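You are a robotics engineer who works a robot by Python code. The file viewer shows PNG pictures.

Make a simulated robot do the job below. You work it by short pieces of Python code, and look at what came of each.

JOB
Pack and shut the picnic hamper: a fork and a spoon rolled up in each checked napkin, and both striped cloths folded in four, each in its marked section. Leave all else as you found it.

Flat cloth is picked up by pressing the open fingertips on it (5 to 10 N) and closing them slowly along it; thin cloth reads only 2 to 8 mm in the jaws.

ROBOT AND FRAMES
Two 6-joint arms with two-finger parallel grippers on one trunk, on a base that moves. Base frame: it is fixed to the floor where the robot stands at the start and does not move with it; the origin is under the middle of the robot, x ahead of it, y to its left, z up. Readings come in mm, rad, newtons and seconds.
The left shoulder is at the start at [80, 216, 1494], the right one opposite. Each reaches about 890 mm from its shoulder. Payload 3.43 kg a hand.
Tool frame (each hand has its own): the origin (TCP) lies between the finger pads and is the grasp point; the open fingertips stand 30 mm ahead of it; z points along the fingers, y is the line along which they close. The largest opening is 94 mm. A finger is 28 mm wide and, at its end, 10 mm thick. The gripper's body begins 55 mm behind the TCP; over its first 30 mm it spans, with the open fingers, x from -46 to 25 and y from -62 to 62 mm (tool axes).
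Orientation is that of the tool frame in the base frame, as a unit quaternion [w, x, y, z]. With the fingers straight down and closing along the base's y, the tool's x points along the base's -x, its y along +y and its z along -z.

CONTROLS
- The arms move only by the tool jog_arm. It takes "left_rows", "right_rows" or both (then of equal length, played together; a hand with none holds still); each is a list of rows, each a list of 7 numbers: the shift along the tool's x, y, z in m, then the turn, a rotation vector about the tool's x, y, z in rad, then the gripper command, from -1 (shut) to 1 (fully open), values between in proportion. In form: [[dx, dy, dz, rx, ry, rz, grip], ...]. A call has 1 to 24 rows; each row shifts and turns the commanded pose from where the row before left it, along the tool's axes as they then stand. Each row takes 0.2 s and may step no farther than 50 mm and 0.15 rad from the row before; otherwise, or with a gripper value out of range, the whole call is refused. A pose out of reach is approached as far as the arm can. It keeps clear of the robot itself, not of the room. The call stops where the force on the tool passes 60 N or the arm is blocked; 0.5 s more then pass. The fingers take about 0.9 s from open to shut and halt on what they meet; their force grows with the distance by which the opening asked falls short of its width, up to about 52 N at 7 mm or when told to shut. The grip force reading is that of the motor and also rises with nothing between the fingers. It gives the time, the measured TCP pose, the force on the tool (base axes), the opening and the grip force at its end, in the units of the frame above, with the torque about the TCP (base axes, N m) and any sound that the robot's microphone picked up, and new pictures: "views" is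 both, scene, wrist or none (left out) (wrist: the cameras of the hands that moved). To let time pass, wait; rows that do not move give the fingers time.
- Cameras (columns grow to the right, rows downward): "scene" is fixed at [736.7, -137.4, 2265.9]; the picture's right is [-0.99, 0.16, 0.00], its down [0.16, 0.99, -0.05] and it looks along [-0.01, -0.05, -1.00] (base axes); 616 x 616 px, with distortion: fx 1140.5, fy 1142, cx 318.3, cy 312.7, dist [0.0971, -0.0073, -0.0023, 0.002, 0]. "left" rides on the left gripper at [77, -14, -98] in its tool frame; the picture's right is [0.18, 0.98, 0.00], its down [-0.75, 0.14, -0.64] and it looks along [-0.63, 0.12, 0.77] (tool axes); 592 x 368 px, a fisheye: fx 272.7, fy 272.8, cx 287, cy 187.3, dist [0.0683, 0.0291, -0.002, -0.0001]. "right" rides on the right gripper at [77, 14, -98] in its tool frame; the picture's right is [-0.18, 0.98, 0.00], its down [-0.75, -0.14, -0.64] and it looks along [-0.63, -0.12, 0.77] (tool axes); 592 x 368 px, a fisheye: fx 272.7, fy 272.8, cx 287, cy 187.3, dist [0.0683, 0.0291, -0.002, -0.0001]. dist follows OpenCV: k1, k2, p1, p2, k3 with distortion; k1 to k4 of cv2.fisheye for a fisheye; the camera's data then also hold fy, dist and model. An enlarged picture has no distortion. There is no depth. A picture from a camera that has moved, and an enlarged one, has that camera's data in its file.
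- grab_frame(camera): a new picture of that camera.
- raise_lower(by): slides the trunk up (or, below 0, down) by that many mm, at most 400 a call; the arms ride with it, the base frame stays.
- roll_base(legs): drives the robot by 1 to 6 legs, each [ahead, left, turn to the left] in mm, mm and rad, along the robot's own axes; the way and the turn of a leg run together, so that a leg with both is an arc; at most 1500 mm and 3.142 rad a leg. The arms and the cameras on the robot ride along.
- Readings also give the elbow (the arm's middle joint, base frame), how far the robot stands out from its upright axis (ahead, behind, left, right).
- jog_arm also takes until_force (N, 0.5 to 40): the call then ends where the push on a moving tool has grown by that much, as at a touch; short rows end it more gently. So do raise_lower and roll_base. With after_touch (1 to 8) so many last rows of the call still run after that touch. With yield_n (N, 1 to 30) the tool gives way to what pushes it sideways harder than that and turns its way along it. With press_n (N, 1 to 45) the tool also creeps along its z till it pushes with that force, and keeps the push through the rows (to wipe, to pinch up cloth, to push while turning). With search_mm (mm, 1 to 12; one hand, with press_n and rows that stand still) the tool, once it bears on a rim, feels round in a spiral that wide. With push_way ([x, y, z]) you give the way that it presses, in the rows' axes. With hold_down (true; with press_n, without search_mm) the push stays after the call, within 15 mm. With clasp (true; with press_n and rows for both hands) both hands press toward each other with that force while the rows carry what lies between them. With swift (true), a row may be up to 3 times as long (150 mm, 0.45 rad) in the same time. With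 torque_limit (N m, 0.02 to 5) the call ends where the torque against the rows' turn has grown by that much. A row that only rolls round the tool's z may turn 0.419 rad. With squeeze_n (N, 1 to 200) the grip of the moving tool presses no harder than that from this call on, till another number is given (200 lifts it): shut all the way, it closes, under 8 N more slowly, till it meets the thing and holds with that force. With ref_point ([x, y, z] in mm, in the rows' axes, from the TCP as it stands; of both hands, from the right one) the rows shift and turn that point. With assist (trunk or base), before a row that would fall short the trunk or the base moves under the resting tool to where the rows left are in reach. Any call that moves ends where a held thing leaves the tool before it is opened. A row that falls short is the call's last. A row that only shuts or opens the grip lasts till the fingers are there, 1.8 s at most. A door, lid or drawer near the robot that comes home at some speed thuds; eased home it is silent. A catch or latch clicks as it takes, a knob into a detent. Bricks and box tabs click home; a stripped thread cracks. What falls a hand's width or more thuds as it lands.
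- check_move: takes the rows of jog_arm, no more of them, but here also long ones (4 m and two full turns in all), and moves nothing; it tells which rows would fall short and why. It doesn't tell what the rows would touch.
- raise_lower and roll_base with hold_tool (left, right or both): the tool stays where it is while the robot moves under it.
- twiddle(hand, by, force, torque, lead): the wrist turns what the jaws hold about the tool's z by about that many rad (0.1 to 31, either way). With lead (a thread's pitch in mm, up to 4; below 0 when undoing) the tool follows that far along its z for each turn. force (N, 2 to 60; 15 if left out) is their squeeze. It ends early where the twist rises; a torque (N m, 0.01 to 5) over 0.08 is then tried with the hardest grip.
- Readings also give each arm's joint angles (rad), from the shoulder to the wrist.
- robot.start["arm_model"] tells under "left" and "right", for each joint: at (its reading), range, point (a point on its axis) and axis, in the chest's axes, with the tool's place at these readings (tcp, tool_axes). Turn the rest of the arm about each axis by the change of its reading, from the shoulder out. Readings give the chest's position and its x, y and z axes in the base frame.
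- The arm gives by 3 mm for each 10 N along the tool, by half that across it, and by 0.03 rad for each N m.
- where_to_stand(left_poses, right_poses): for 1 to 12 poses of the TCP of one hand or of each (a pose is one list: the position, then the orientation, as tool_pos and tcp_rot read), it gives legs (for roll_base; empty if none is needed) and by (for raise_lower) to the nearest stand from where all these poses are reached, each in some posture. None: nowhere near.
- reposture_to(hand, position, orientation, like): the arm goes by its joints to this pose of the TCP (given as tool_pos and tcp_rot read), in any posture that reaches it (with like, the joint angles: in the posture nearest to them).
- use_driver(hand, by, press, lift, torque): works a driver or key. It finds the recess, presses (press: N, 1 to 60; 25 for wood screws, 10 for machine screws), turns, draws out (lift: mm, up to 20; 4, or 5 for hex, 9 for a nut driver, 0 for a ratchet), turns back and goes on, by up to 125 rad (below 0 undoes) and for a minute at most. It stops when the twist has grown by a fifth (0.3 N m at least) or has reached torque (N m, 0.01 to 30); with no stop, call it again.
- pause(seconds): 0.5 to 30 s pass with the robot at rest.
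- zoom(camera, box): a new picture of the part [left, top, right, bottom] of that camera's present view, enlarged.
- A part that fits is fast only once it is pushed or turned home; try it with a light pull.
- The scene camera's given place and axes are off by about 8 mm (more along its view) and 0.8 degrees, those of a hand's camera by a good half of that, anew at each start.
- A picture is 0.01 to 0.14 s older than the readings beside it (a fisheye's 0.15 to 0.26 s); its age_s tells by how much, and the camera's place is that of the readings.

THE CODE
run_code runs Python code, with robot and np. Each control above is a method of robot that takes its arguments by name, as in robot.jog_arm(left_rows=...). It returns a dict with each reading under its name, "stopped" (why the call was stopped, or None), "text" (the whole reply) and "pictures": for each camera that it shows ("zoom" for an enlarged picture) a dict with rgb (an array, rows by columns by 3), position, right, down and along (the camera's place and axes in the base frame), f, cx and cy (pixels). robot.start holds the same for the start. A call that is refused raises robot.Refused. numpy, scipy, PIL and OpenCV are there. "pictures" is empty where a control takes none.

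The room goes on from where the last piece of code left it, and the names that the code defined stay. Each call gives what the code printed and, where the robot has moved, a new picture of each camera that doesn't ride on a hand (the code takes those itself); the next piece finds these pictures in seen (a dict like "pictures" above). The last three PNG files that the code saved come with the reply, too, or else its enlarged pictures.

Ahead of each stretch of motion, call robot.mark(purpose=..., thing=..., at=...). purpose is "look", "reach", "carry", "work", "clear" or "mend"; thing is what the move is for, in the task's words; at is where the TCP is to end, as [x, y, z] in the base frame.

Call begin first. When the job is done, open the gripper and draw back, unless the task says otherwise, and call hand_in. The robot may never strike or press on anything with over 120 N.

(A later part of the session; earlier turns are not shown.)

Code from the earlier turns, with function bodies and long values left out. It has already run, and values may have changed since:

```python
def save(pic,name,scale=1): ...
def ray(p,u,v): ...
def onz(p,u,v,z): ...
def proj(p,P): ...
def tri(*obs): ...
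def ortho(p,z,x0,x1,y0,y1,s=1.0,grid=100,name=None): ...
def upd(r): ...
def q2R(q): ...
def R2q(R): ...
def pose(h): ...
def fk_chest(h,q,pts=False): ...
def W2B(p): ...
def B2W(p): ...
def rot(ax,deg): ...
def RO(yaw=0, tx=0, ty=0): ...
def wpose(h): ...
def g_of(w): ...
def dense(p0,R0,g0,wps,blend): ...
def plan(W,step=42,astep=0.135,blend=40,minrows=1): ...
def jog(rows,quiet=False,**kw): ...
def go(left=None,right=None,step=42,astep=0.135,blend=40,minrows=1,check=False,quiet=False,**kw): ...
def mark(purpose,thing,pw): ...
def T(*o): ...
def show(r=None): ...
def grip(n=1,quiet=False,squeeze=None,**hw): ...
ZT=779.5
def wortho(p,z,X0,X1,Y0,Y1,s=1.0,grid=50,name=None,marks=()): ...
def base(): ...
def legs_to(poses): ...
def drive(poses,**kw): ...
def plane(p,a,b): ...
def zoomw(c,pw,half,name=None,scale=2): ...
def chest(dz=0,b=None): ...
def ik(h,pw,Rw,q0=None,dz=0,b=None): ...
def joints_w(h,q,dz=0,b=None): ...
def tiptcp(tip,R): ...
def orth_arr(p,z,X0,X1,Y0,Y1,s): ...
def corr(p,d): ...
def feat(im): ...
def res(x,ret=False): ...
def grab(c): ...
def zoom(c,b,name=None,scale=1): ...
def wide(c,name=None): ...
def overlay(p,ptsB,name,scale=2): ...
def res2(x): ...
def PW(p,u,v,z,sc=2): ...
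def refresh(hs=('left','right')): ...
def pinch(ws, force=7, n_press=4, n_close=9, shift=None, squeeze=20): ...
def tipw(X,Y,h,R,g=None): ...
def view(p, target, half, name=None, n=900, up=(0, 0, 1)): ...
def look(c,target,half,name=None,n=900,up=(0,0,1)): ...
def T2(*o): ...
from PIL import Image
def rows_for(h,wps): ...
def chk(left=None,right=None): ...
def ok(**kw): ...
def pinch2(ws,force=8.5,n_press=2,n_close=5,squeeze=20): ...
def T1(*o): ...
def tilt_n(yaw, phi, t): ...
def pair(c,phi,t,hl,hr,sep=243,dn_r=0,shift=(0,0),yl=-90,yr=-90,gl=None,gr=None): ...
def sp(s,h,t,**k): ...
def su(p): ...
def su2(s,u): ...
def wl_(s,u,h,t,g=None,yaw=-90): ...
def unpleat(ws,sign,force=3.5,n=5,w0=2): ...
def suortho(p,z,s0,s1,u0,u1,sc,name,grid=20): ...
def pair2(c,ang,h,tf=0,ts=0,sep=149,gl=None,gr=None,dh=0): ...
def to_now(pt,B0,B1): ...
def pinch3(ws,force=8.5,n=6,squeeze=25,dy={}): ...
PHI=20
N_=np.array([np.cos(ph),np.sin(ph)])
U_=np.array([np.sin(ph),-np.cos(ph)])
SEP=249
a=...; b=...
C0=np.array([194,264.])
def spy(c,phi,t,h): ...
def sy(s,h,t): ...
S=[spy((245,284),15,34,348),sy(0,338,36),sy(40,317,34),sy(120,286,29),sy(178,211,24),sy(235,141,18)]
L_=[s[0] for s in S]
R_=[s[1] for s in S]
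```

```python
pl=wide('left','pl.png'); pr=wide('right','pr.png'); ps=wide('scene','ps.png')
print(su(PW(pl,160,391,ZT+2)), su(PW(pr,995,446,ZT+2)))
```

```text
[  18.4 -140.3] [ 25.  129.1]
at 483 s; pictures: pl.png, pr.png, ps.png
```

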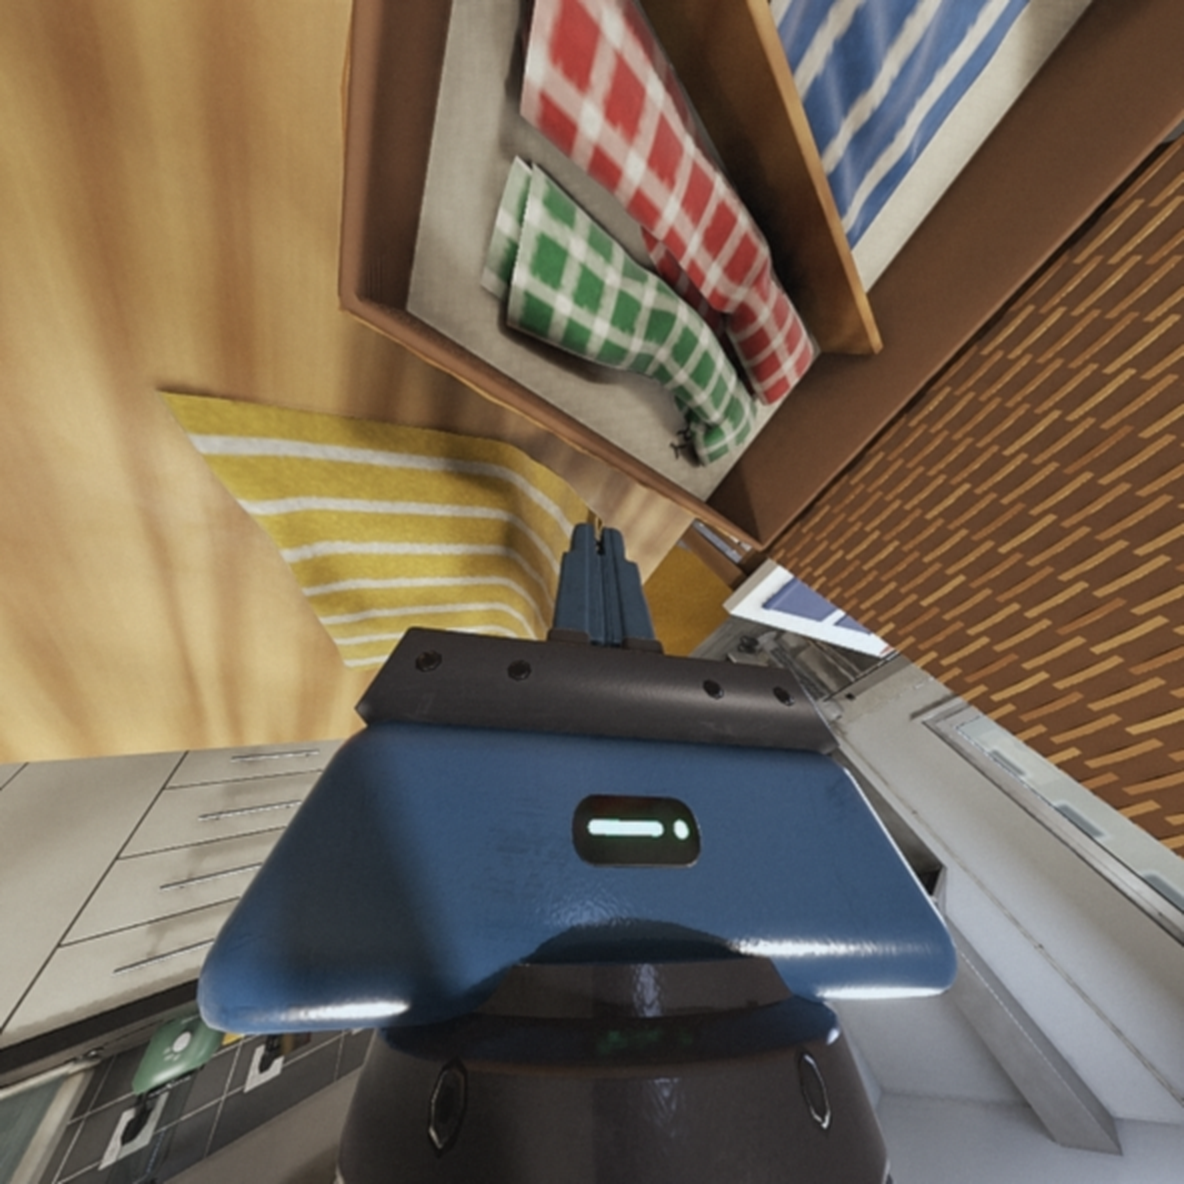

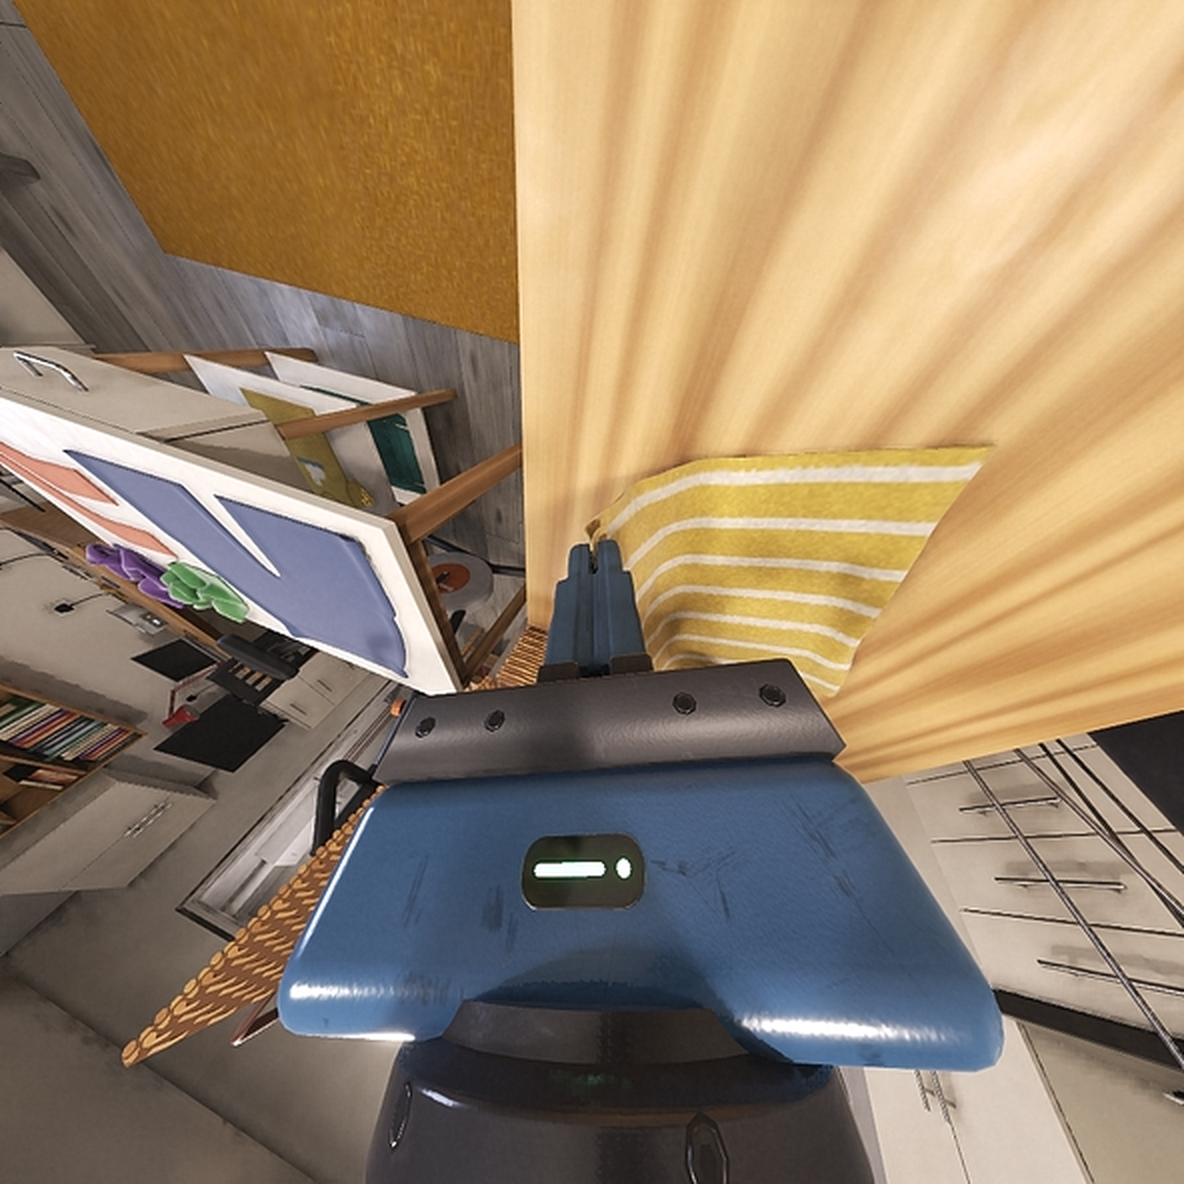

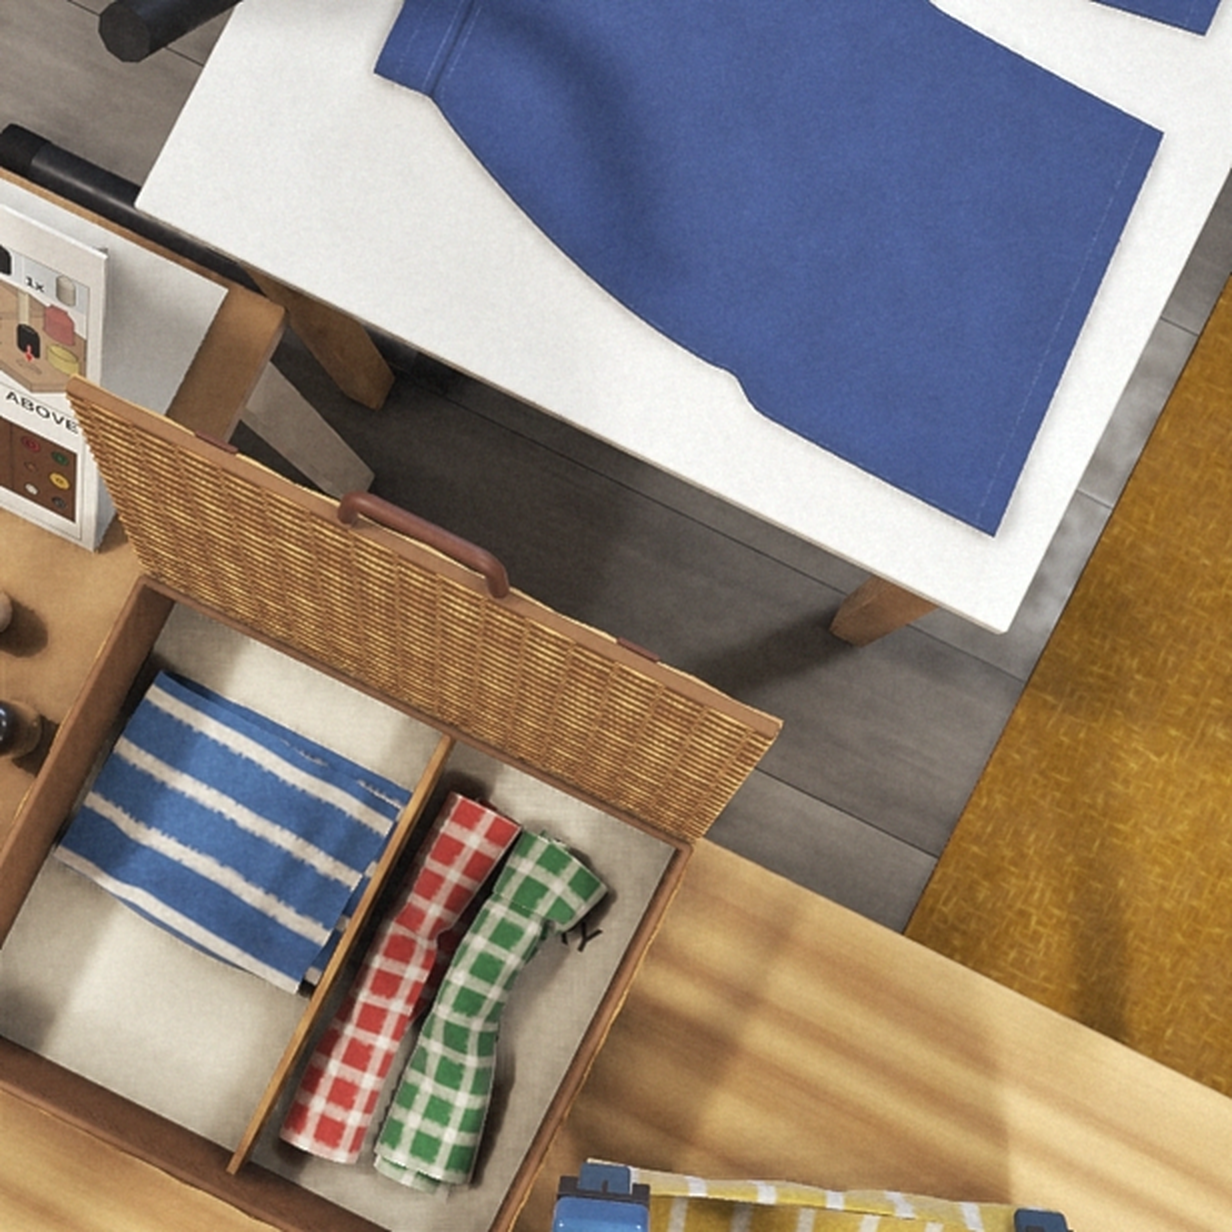

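```python
pe=su2(60,0)
mark('work','yellow striped cloth',[pe[0],pe[1],ZT+35])
r=upd(robot.raise_lower(by=-125,hold_tool='both')); show(r)
Lw=[wl_(175,-127,134,8),wl_(128,-128,116,-2),wl_(84,-129,76,-10),wl_(53,-130,32,-12),wl_(50,-130,14,-6)]
Rw=[wl_(183,122,122,8,yaw=90),wl_(141,121,106,-2,yaw=90),wl_(101,120,70,-10,yaw=90),wl_(72,119,30,-12,yaw=90),wl_(69,119,14,-6,yaw=90)]
ok(left=Lw,right=Rw,step=22)
```

```text
t=485.1 | l W[364.5 459.1 949.1] z[ 0.29  0.11 -0.95] w=2.4 gf=22.6 F=[-0.1 -0.1  0.1] | r W[448.5 223.7 938.4] z[ 0.29  0.1  -0.95] w=2.4 gf=18.8 F=[-1.7  1.5 -0.6] 
11 every row is in reach
at 485 s; pictures: scene
```

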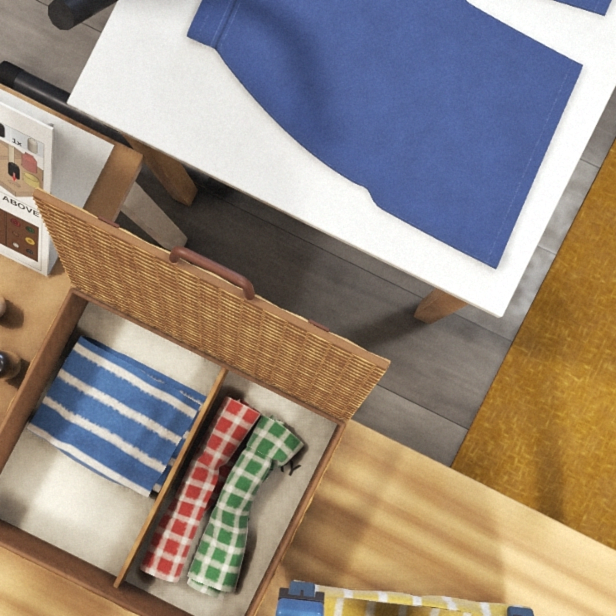

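```python
r=go(left=Lw,right=Rw,step=22)
upd(robot.pause(seconds=0.5))
pl=wide('left'); pr=wide('right')
suortho(pl,ZT+2,-20,230,-200,-60,4,'sl.png'); suortho(pr,ZT+2,-20,230,60,200,4,'sr.png')
a=Image.open('sl.png'); b=Image.open('sr.png'); I=Image.new('RGB',(a.width+b.width,a.height)); I.paste(a,(0,0)); I.paste(b,(a.width,0)); I.save('both.png')
pl=wide('left','pl.png'); pr=wide('right','pr.png'); I.save('both.png')
```

```text
t=488.1 | l W[199.1 404.7 823.1] z[-0.1  -0.04 -0.99] w=2.4 gf=22.6 F=[-0.  -0.3 -1.4] | r W[302.7 177.7 822.5] z[-0.1  -0.03 -0.99] w=2.4 gf=19.3 F=[-1.7  1.4  0.9]
at 489 s; pictures: scene, pl.png, pr.png, both.png
```

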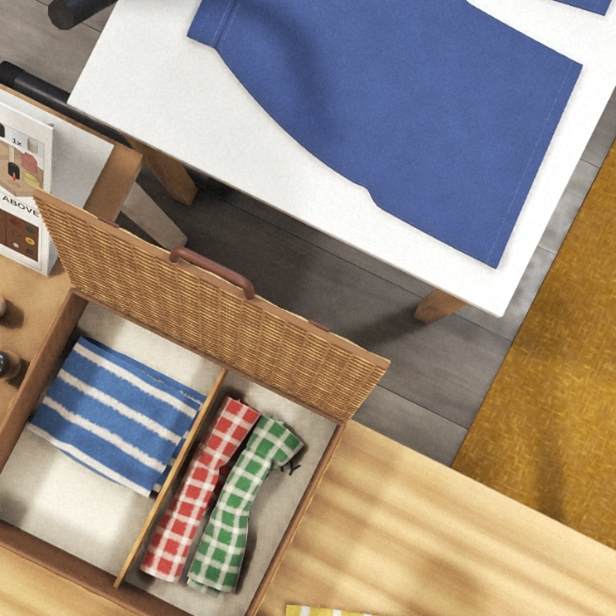

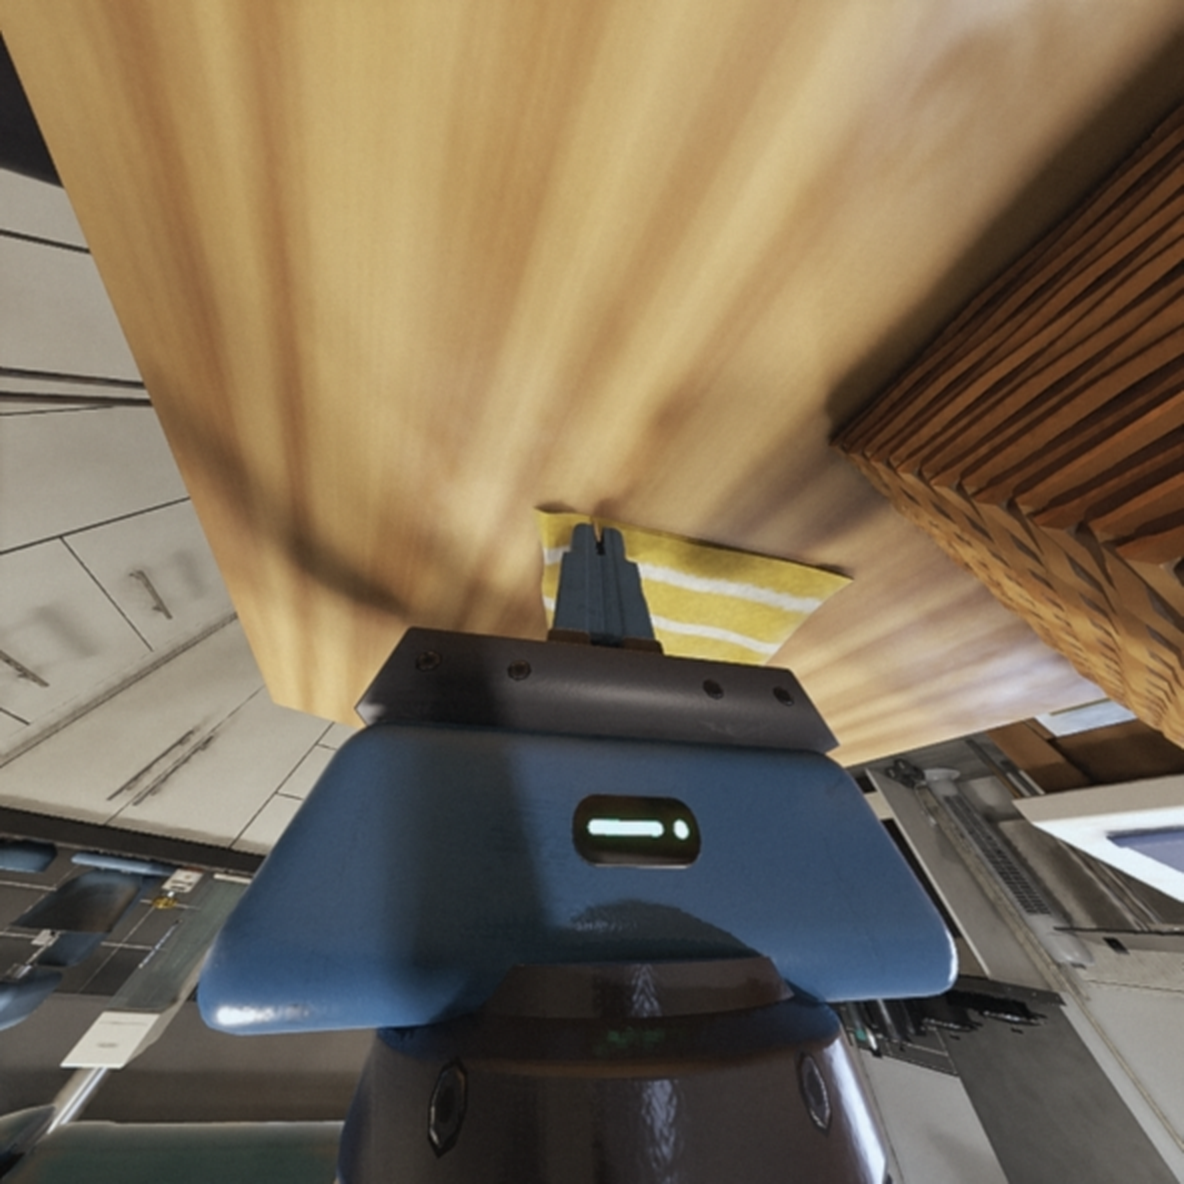

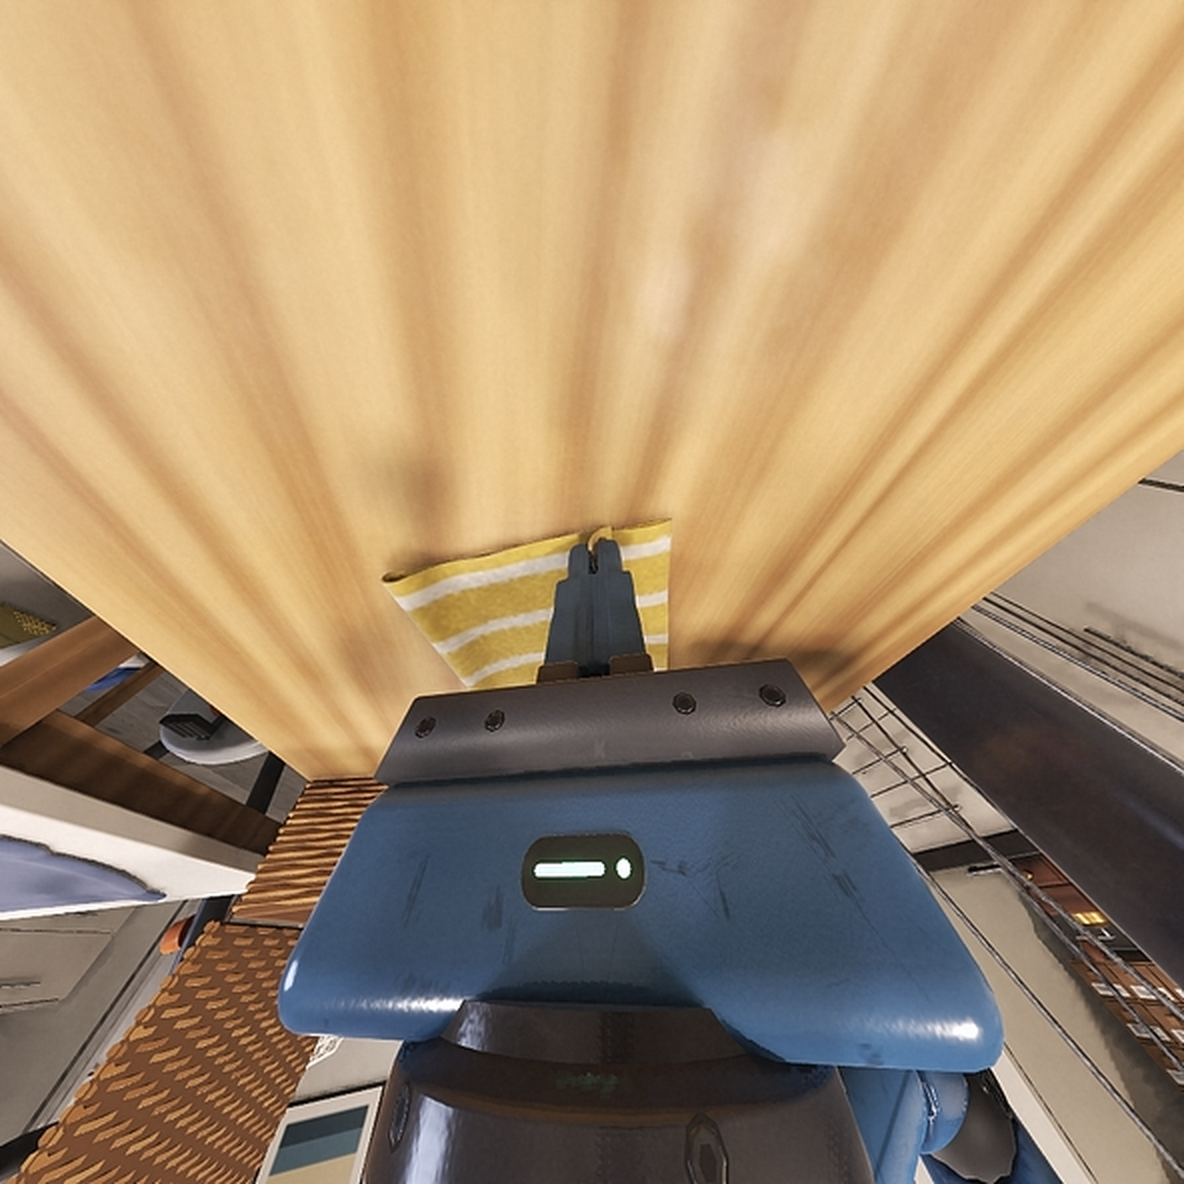

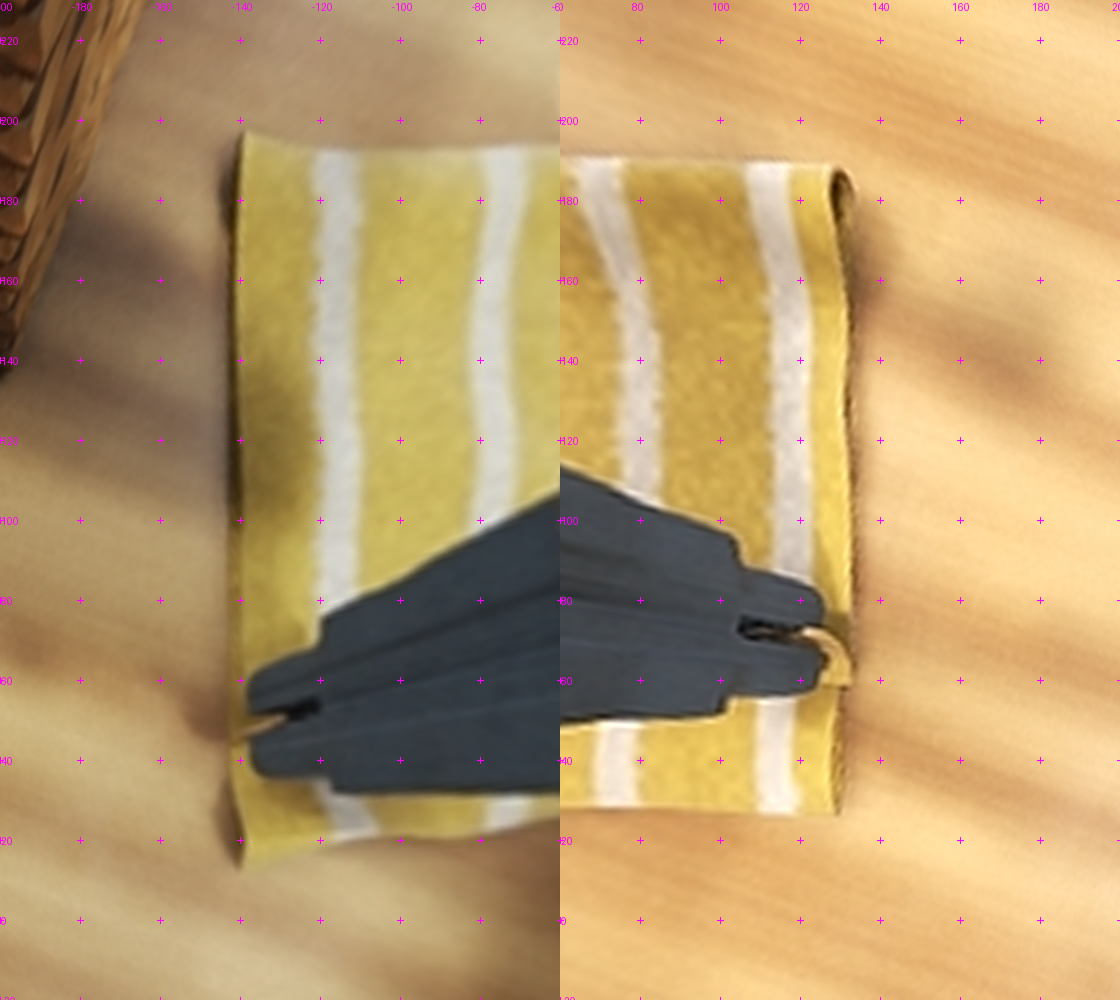

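```python
z1=zoom('right',[185,150,345,260],'z1.png',6)
z2=zoom('left',[250,140,440,250],'z2.png',6)
z3=zoom('scene',[260,560,420,616],'z3.png',6)
```

```text
at 489 s; pictures: none, as the robot has not moved
```

```python
import os
print(z1['rgb'].shape)
for z,n in((z1,'z1.png'),(z2,'z2.png'),(z3,'z3.png')):
    Image.fromarray(z['rgb']).resize((z['rgb'].shape[1]*3//2,z['rgb'].shape[0]*3//2),Image.LANCZOS).save(n)
```

```text
(592, 592, 3)
at 489 s; pictures: z1.png, z2.png, z3.png
```

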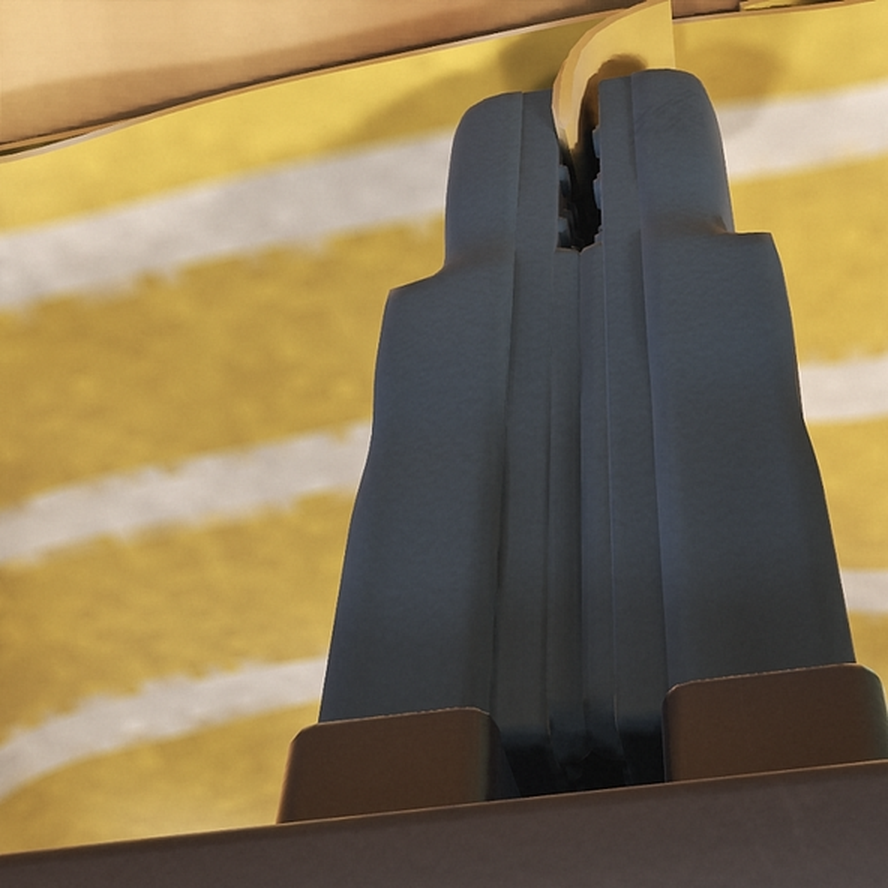

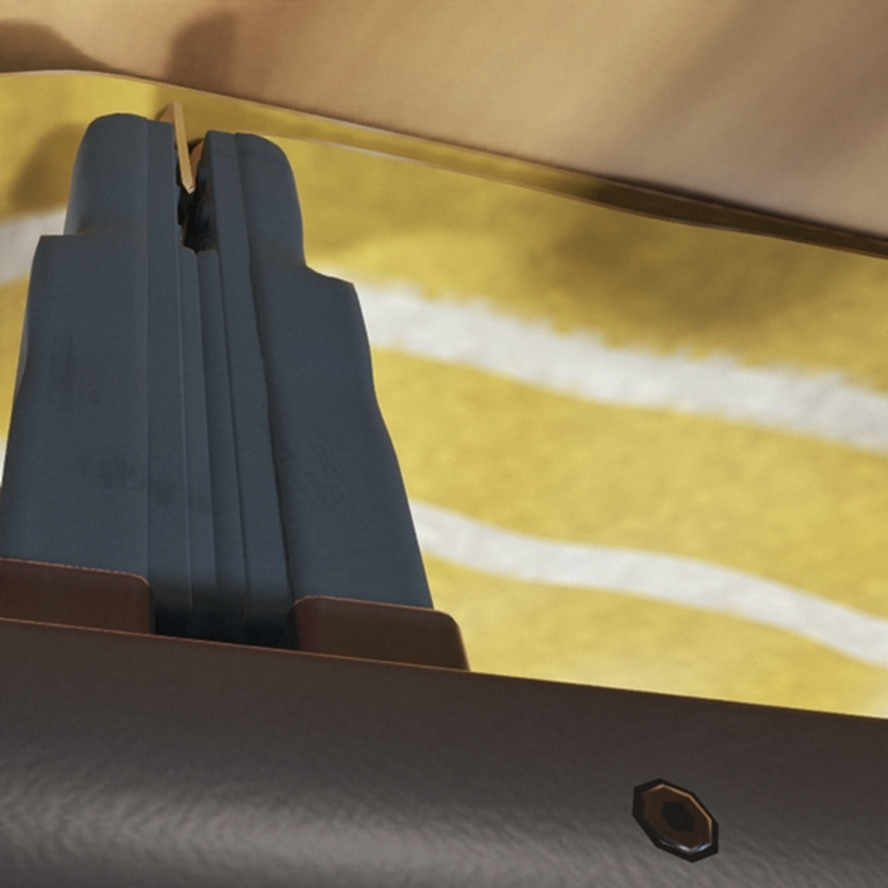

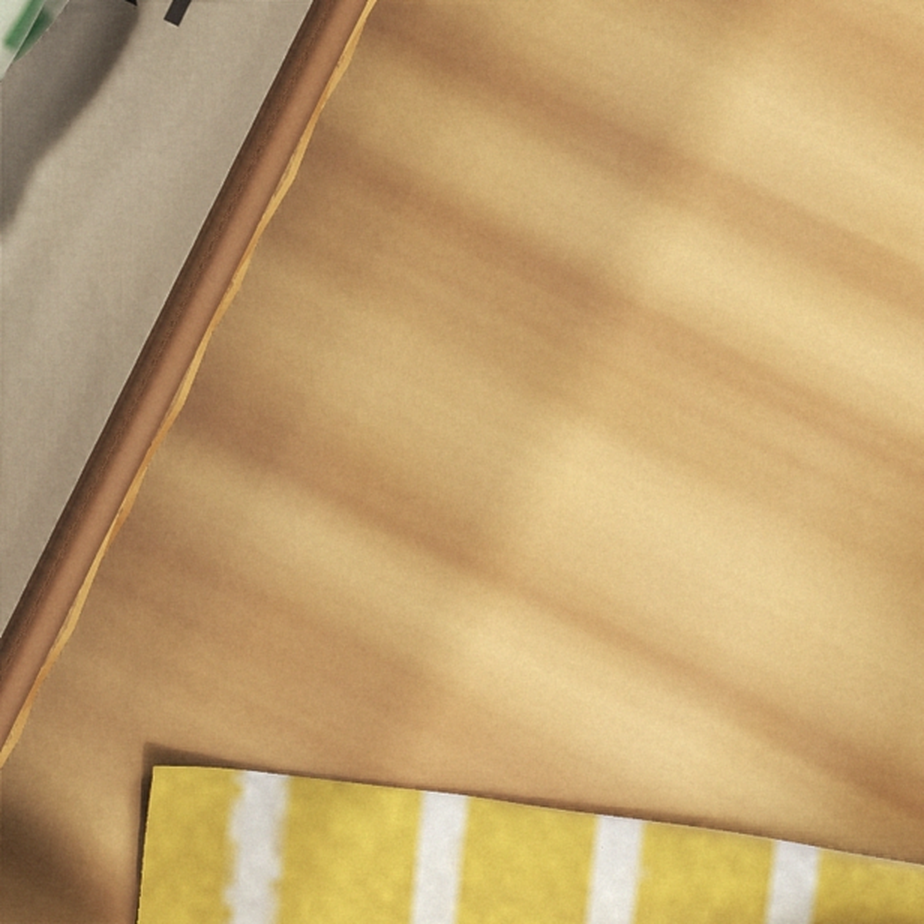

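```python
r=go(left=[wl_(49,-130.5,5,0)],right=[wl_(67,118,5,0,yaw=90)],step=8,minrows=2)
r=unpleat({'left':32,'right':44},{'left':-1,'right':1})
upd(robot.pause(seconds=0.5))
def both(z=ZT+2,s0=-20,s1=230):
    global pl,pr
    pl=wide('left'); pr=wide('right')
    suortho(pl,z,s0,s1,-200,-60,4,'sl.png'); suortho(pr,z,s0,s1,60,200,4,'sr.png')
    a=Image.open('sl.png'); b=Image.open('sr.png'); I=Image.new('RGB',(a.width+b.width,a.height)); I.paste(a,(0,0)); I.paste(b,(a.width,0)); I.save('both.png')
    os.remove('sl.png'); os.remove('sr.png')
both()
z1=zoom('right',[235,140,365,240]); z2=zoom('left',[235,130,365,230])
Image.fromarray(np.hstack([z2['rgb'],z1['rgb']])).save('zz.png')
```

```text
t=489.6 | l W[195.1 402.8 815.2] z[ 0.  0. -1.] w=2.4 gf=22.7 F=[-0.3 -0.2 -0.9] | r W[296.8 176.1 814.6] z[ 0. -0. -1.] w=2.4 gf=18.9 F=[-0.1 -0.2  2.1] 
t=492.0 | l W[180.6 397.9 812.7] z[ 0.01  0.01 -1.  ] w=31.5 gf=0.0 F=[2.5 1.1 0.1] | r W[276.6 169.1 813.9] z[ 0. -0. -1.] w=44.1 gf=0.0 F=[1.7 1.9 3.3]
at 492 s; pictures: scene, both.png, zz.png
```

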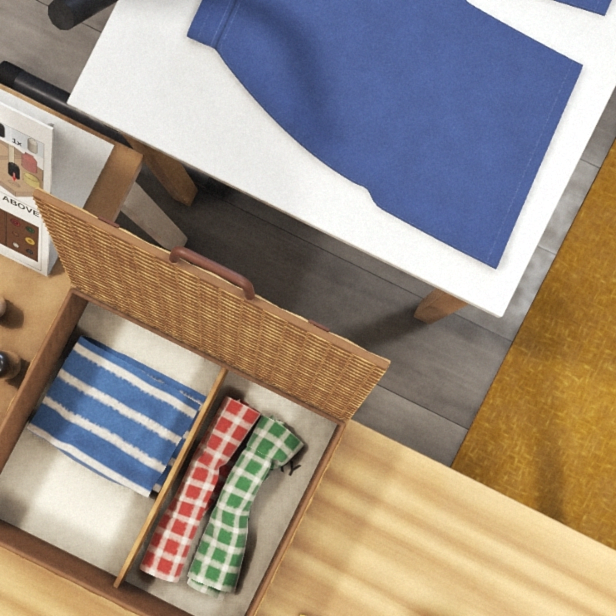

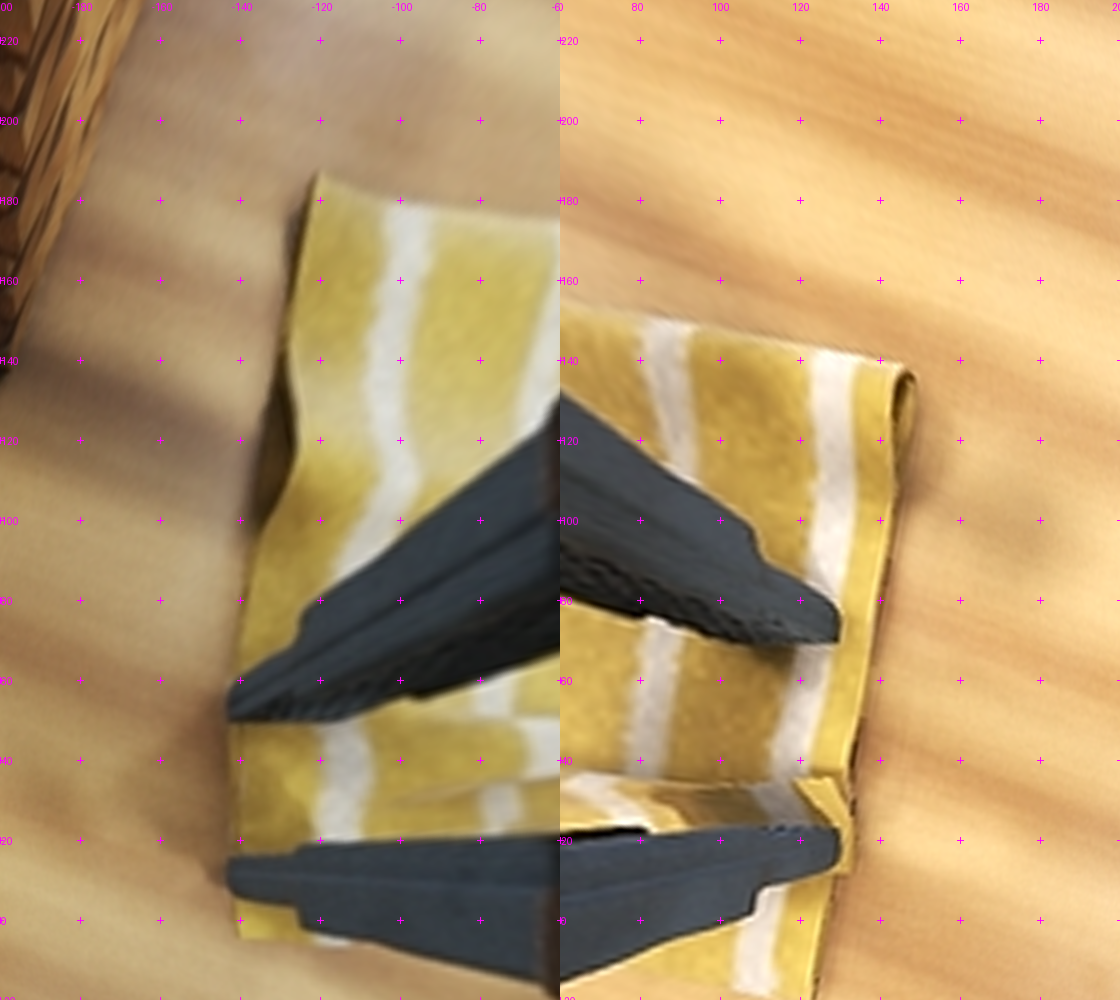

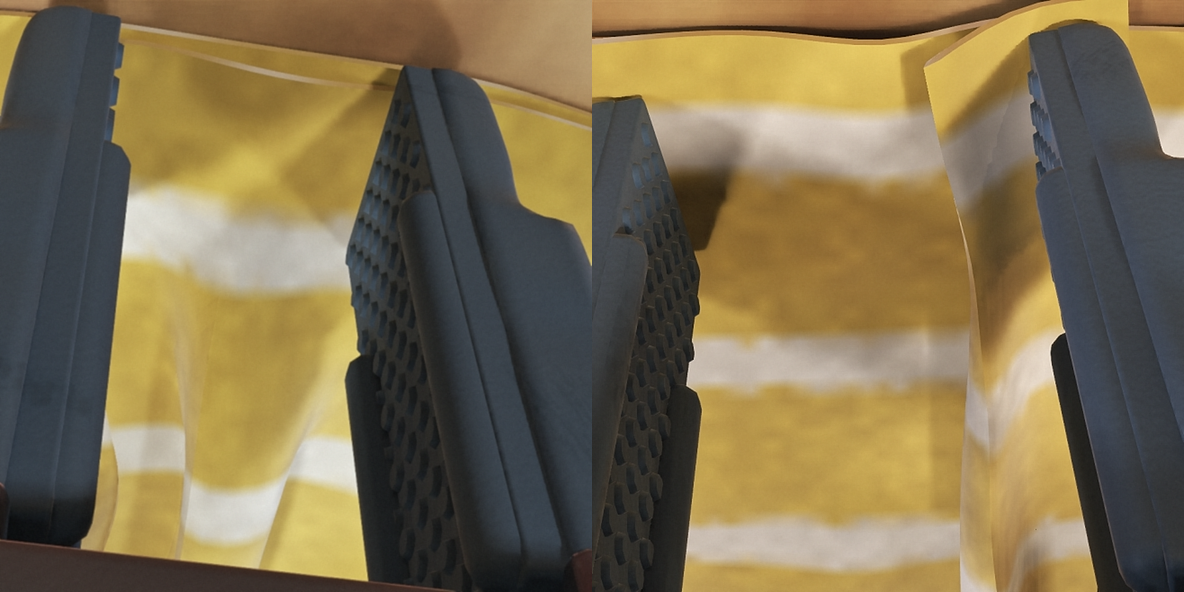

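```python
pe=su2(40,0)
mark('clear','yellow striped cloth',[pe[0],pe[1],ZT+90])
r=go(left=[wl_(34,-130,25,0,g_of(36)),wl_(36,-125,60,0,g_of(44))],right=[wl_(46,118,25,0,g_of(46),yaw=90),wl_(40,114,60,0,g_of(48),yaw=90)],step=20)
upd(robot.pause(seconds=0.7))
both(s0=-50,s1=210)
z1=zoom('right',[215,120,385,240]); z2=zoom('left',[215,110,385,230])
Image.fromarray(np.hstack([z2['rgb'],z1['rgb']])).save('zz.png')
```

```text
t=493.6 | l W[185.2 393.1 868. ] z[-0.01 -0.   -1.  ] w=43.8 gf=0.1 F=[-0.2 -0.2 -0.1] | r W[270.2 170.  868.5] z[-0.  0. -1.] w=47.9 gf=0.0 F=[-1.6  0.1 -0.5]
at 494 s; pictures: scene, both.png, zz.png
```

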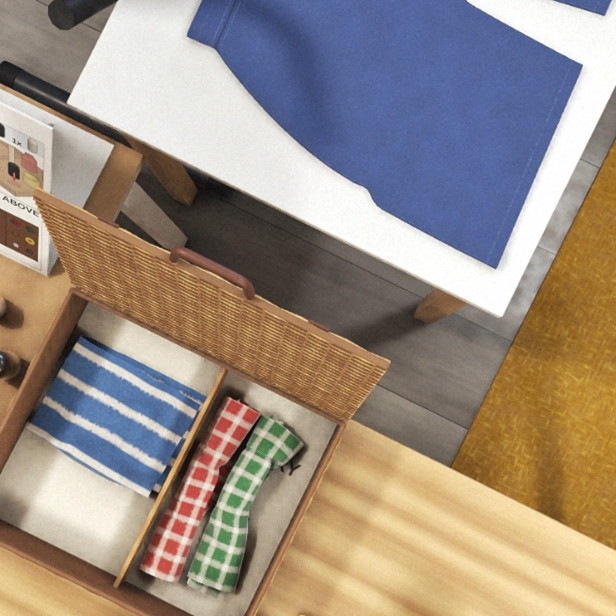

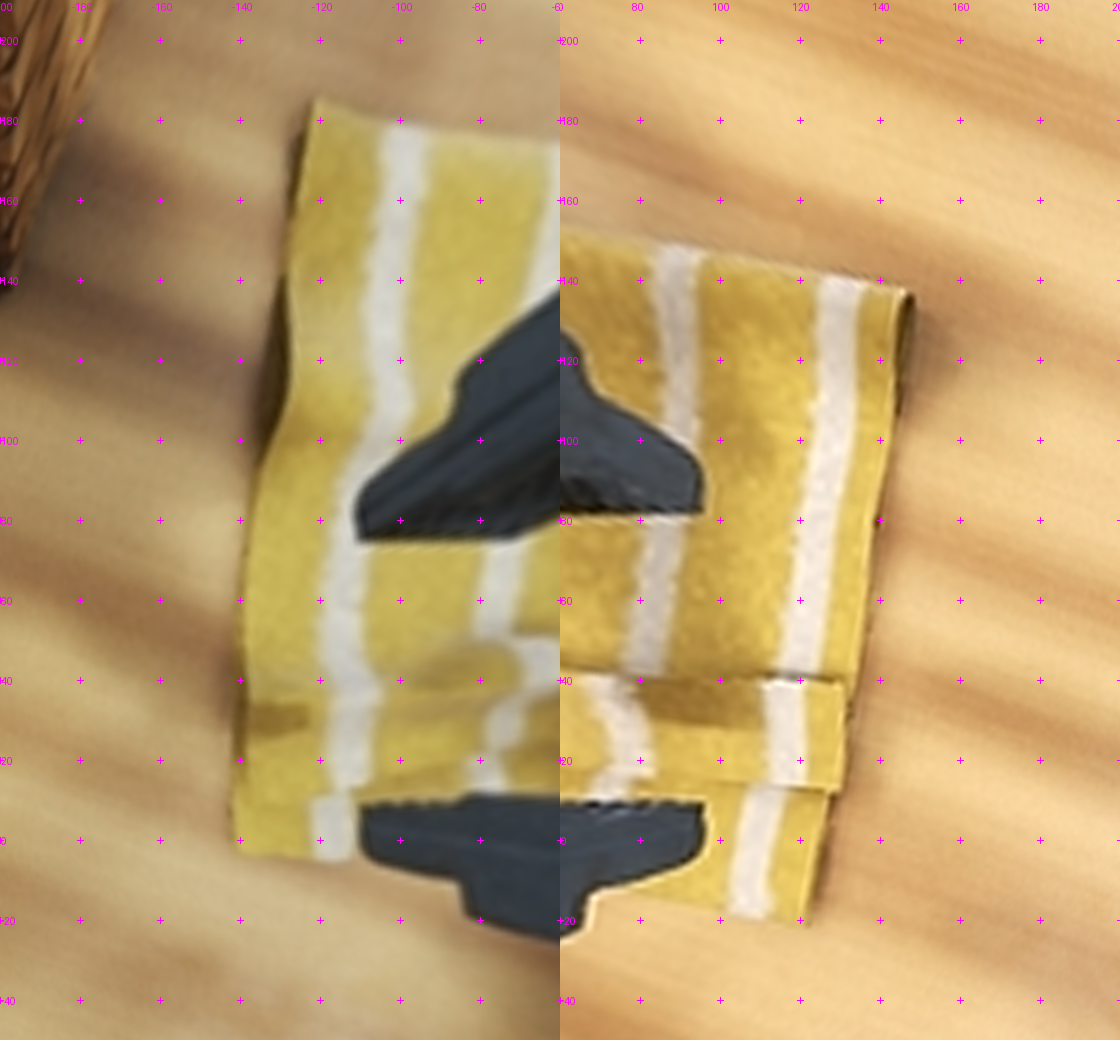

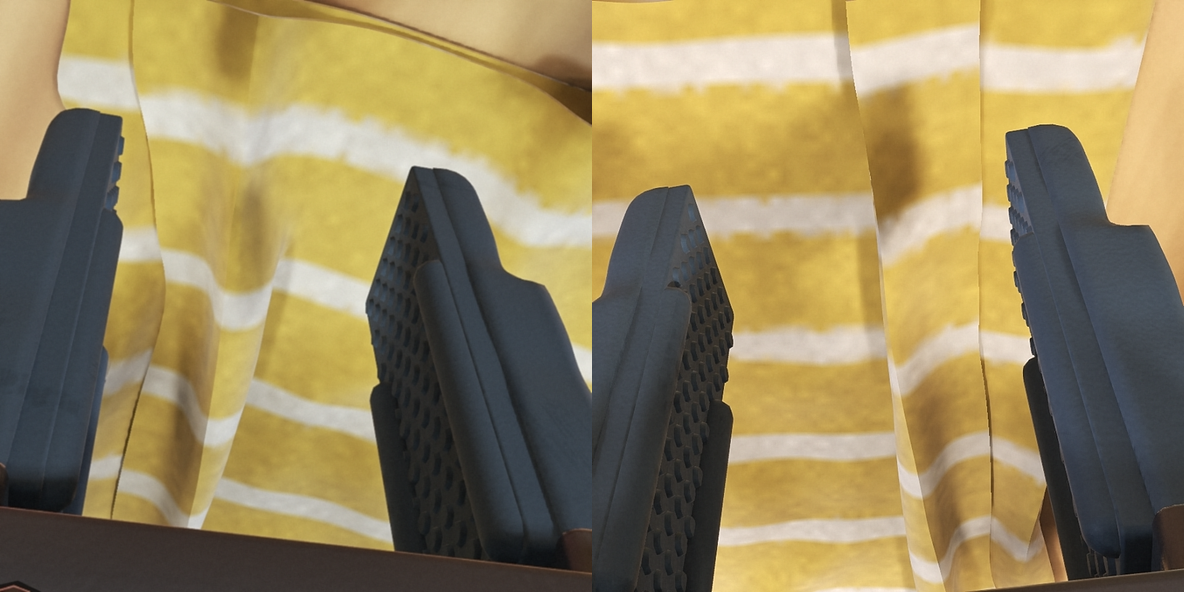

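```python
def P3(s,u,h=0): p=su2(s,u); return [p[0],p[1],ZT+h]
a=look('right',P3(5,125,2),40,None,up=(0,0,1))
b=look('right',P3(90,138,2),60,None,up=(0,0,1))
Image.fromarray(a['rgb']).save('a.png'); Image.fromarray(b['rgb']).save('b.png')
pr=wide('right','pr.png')
```

```text
at 494 s; pictures: a.png, b.png, pr.png
```

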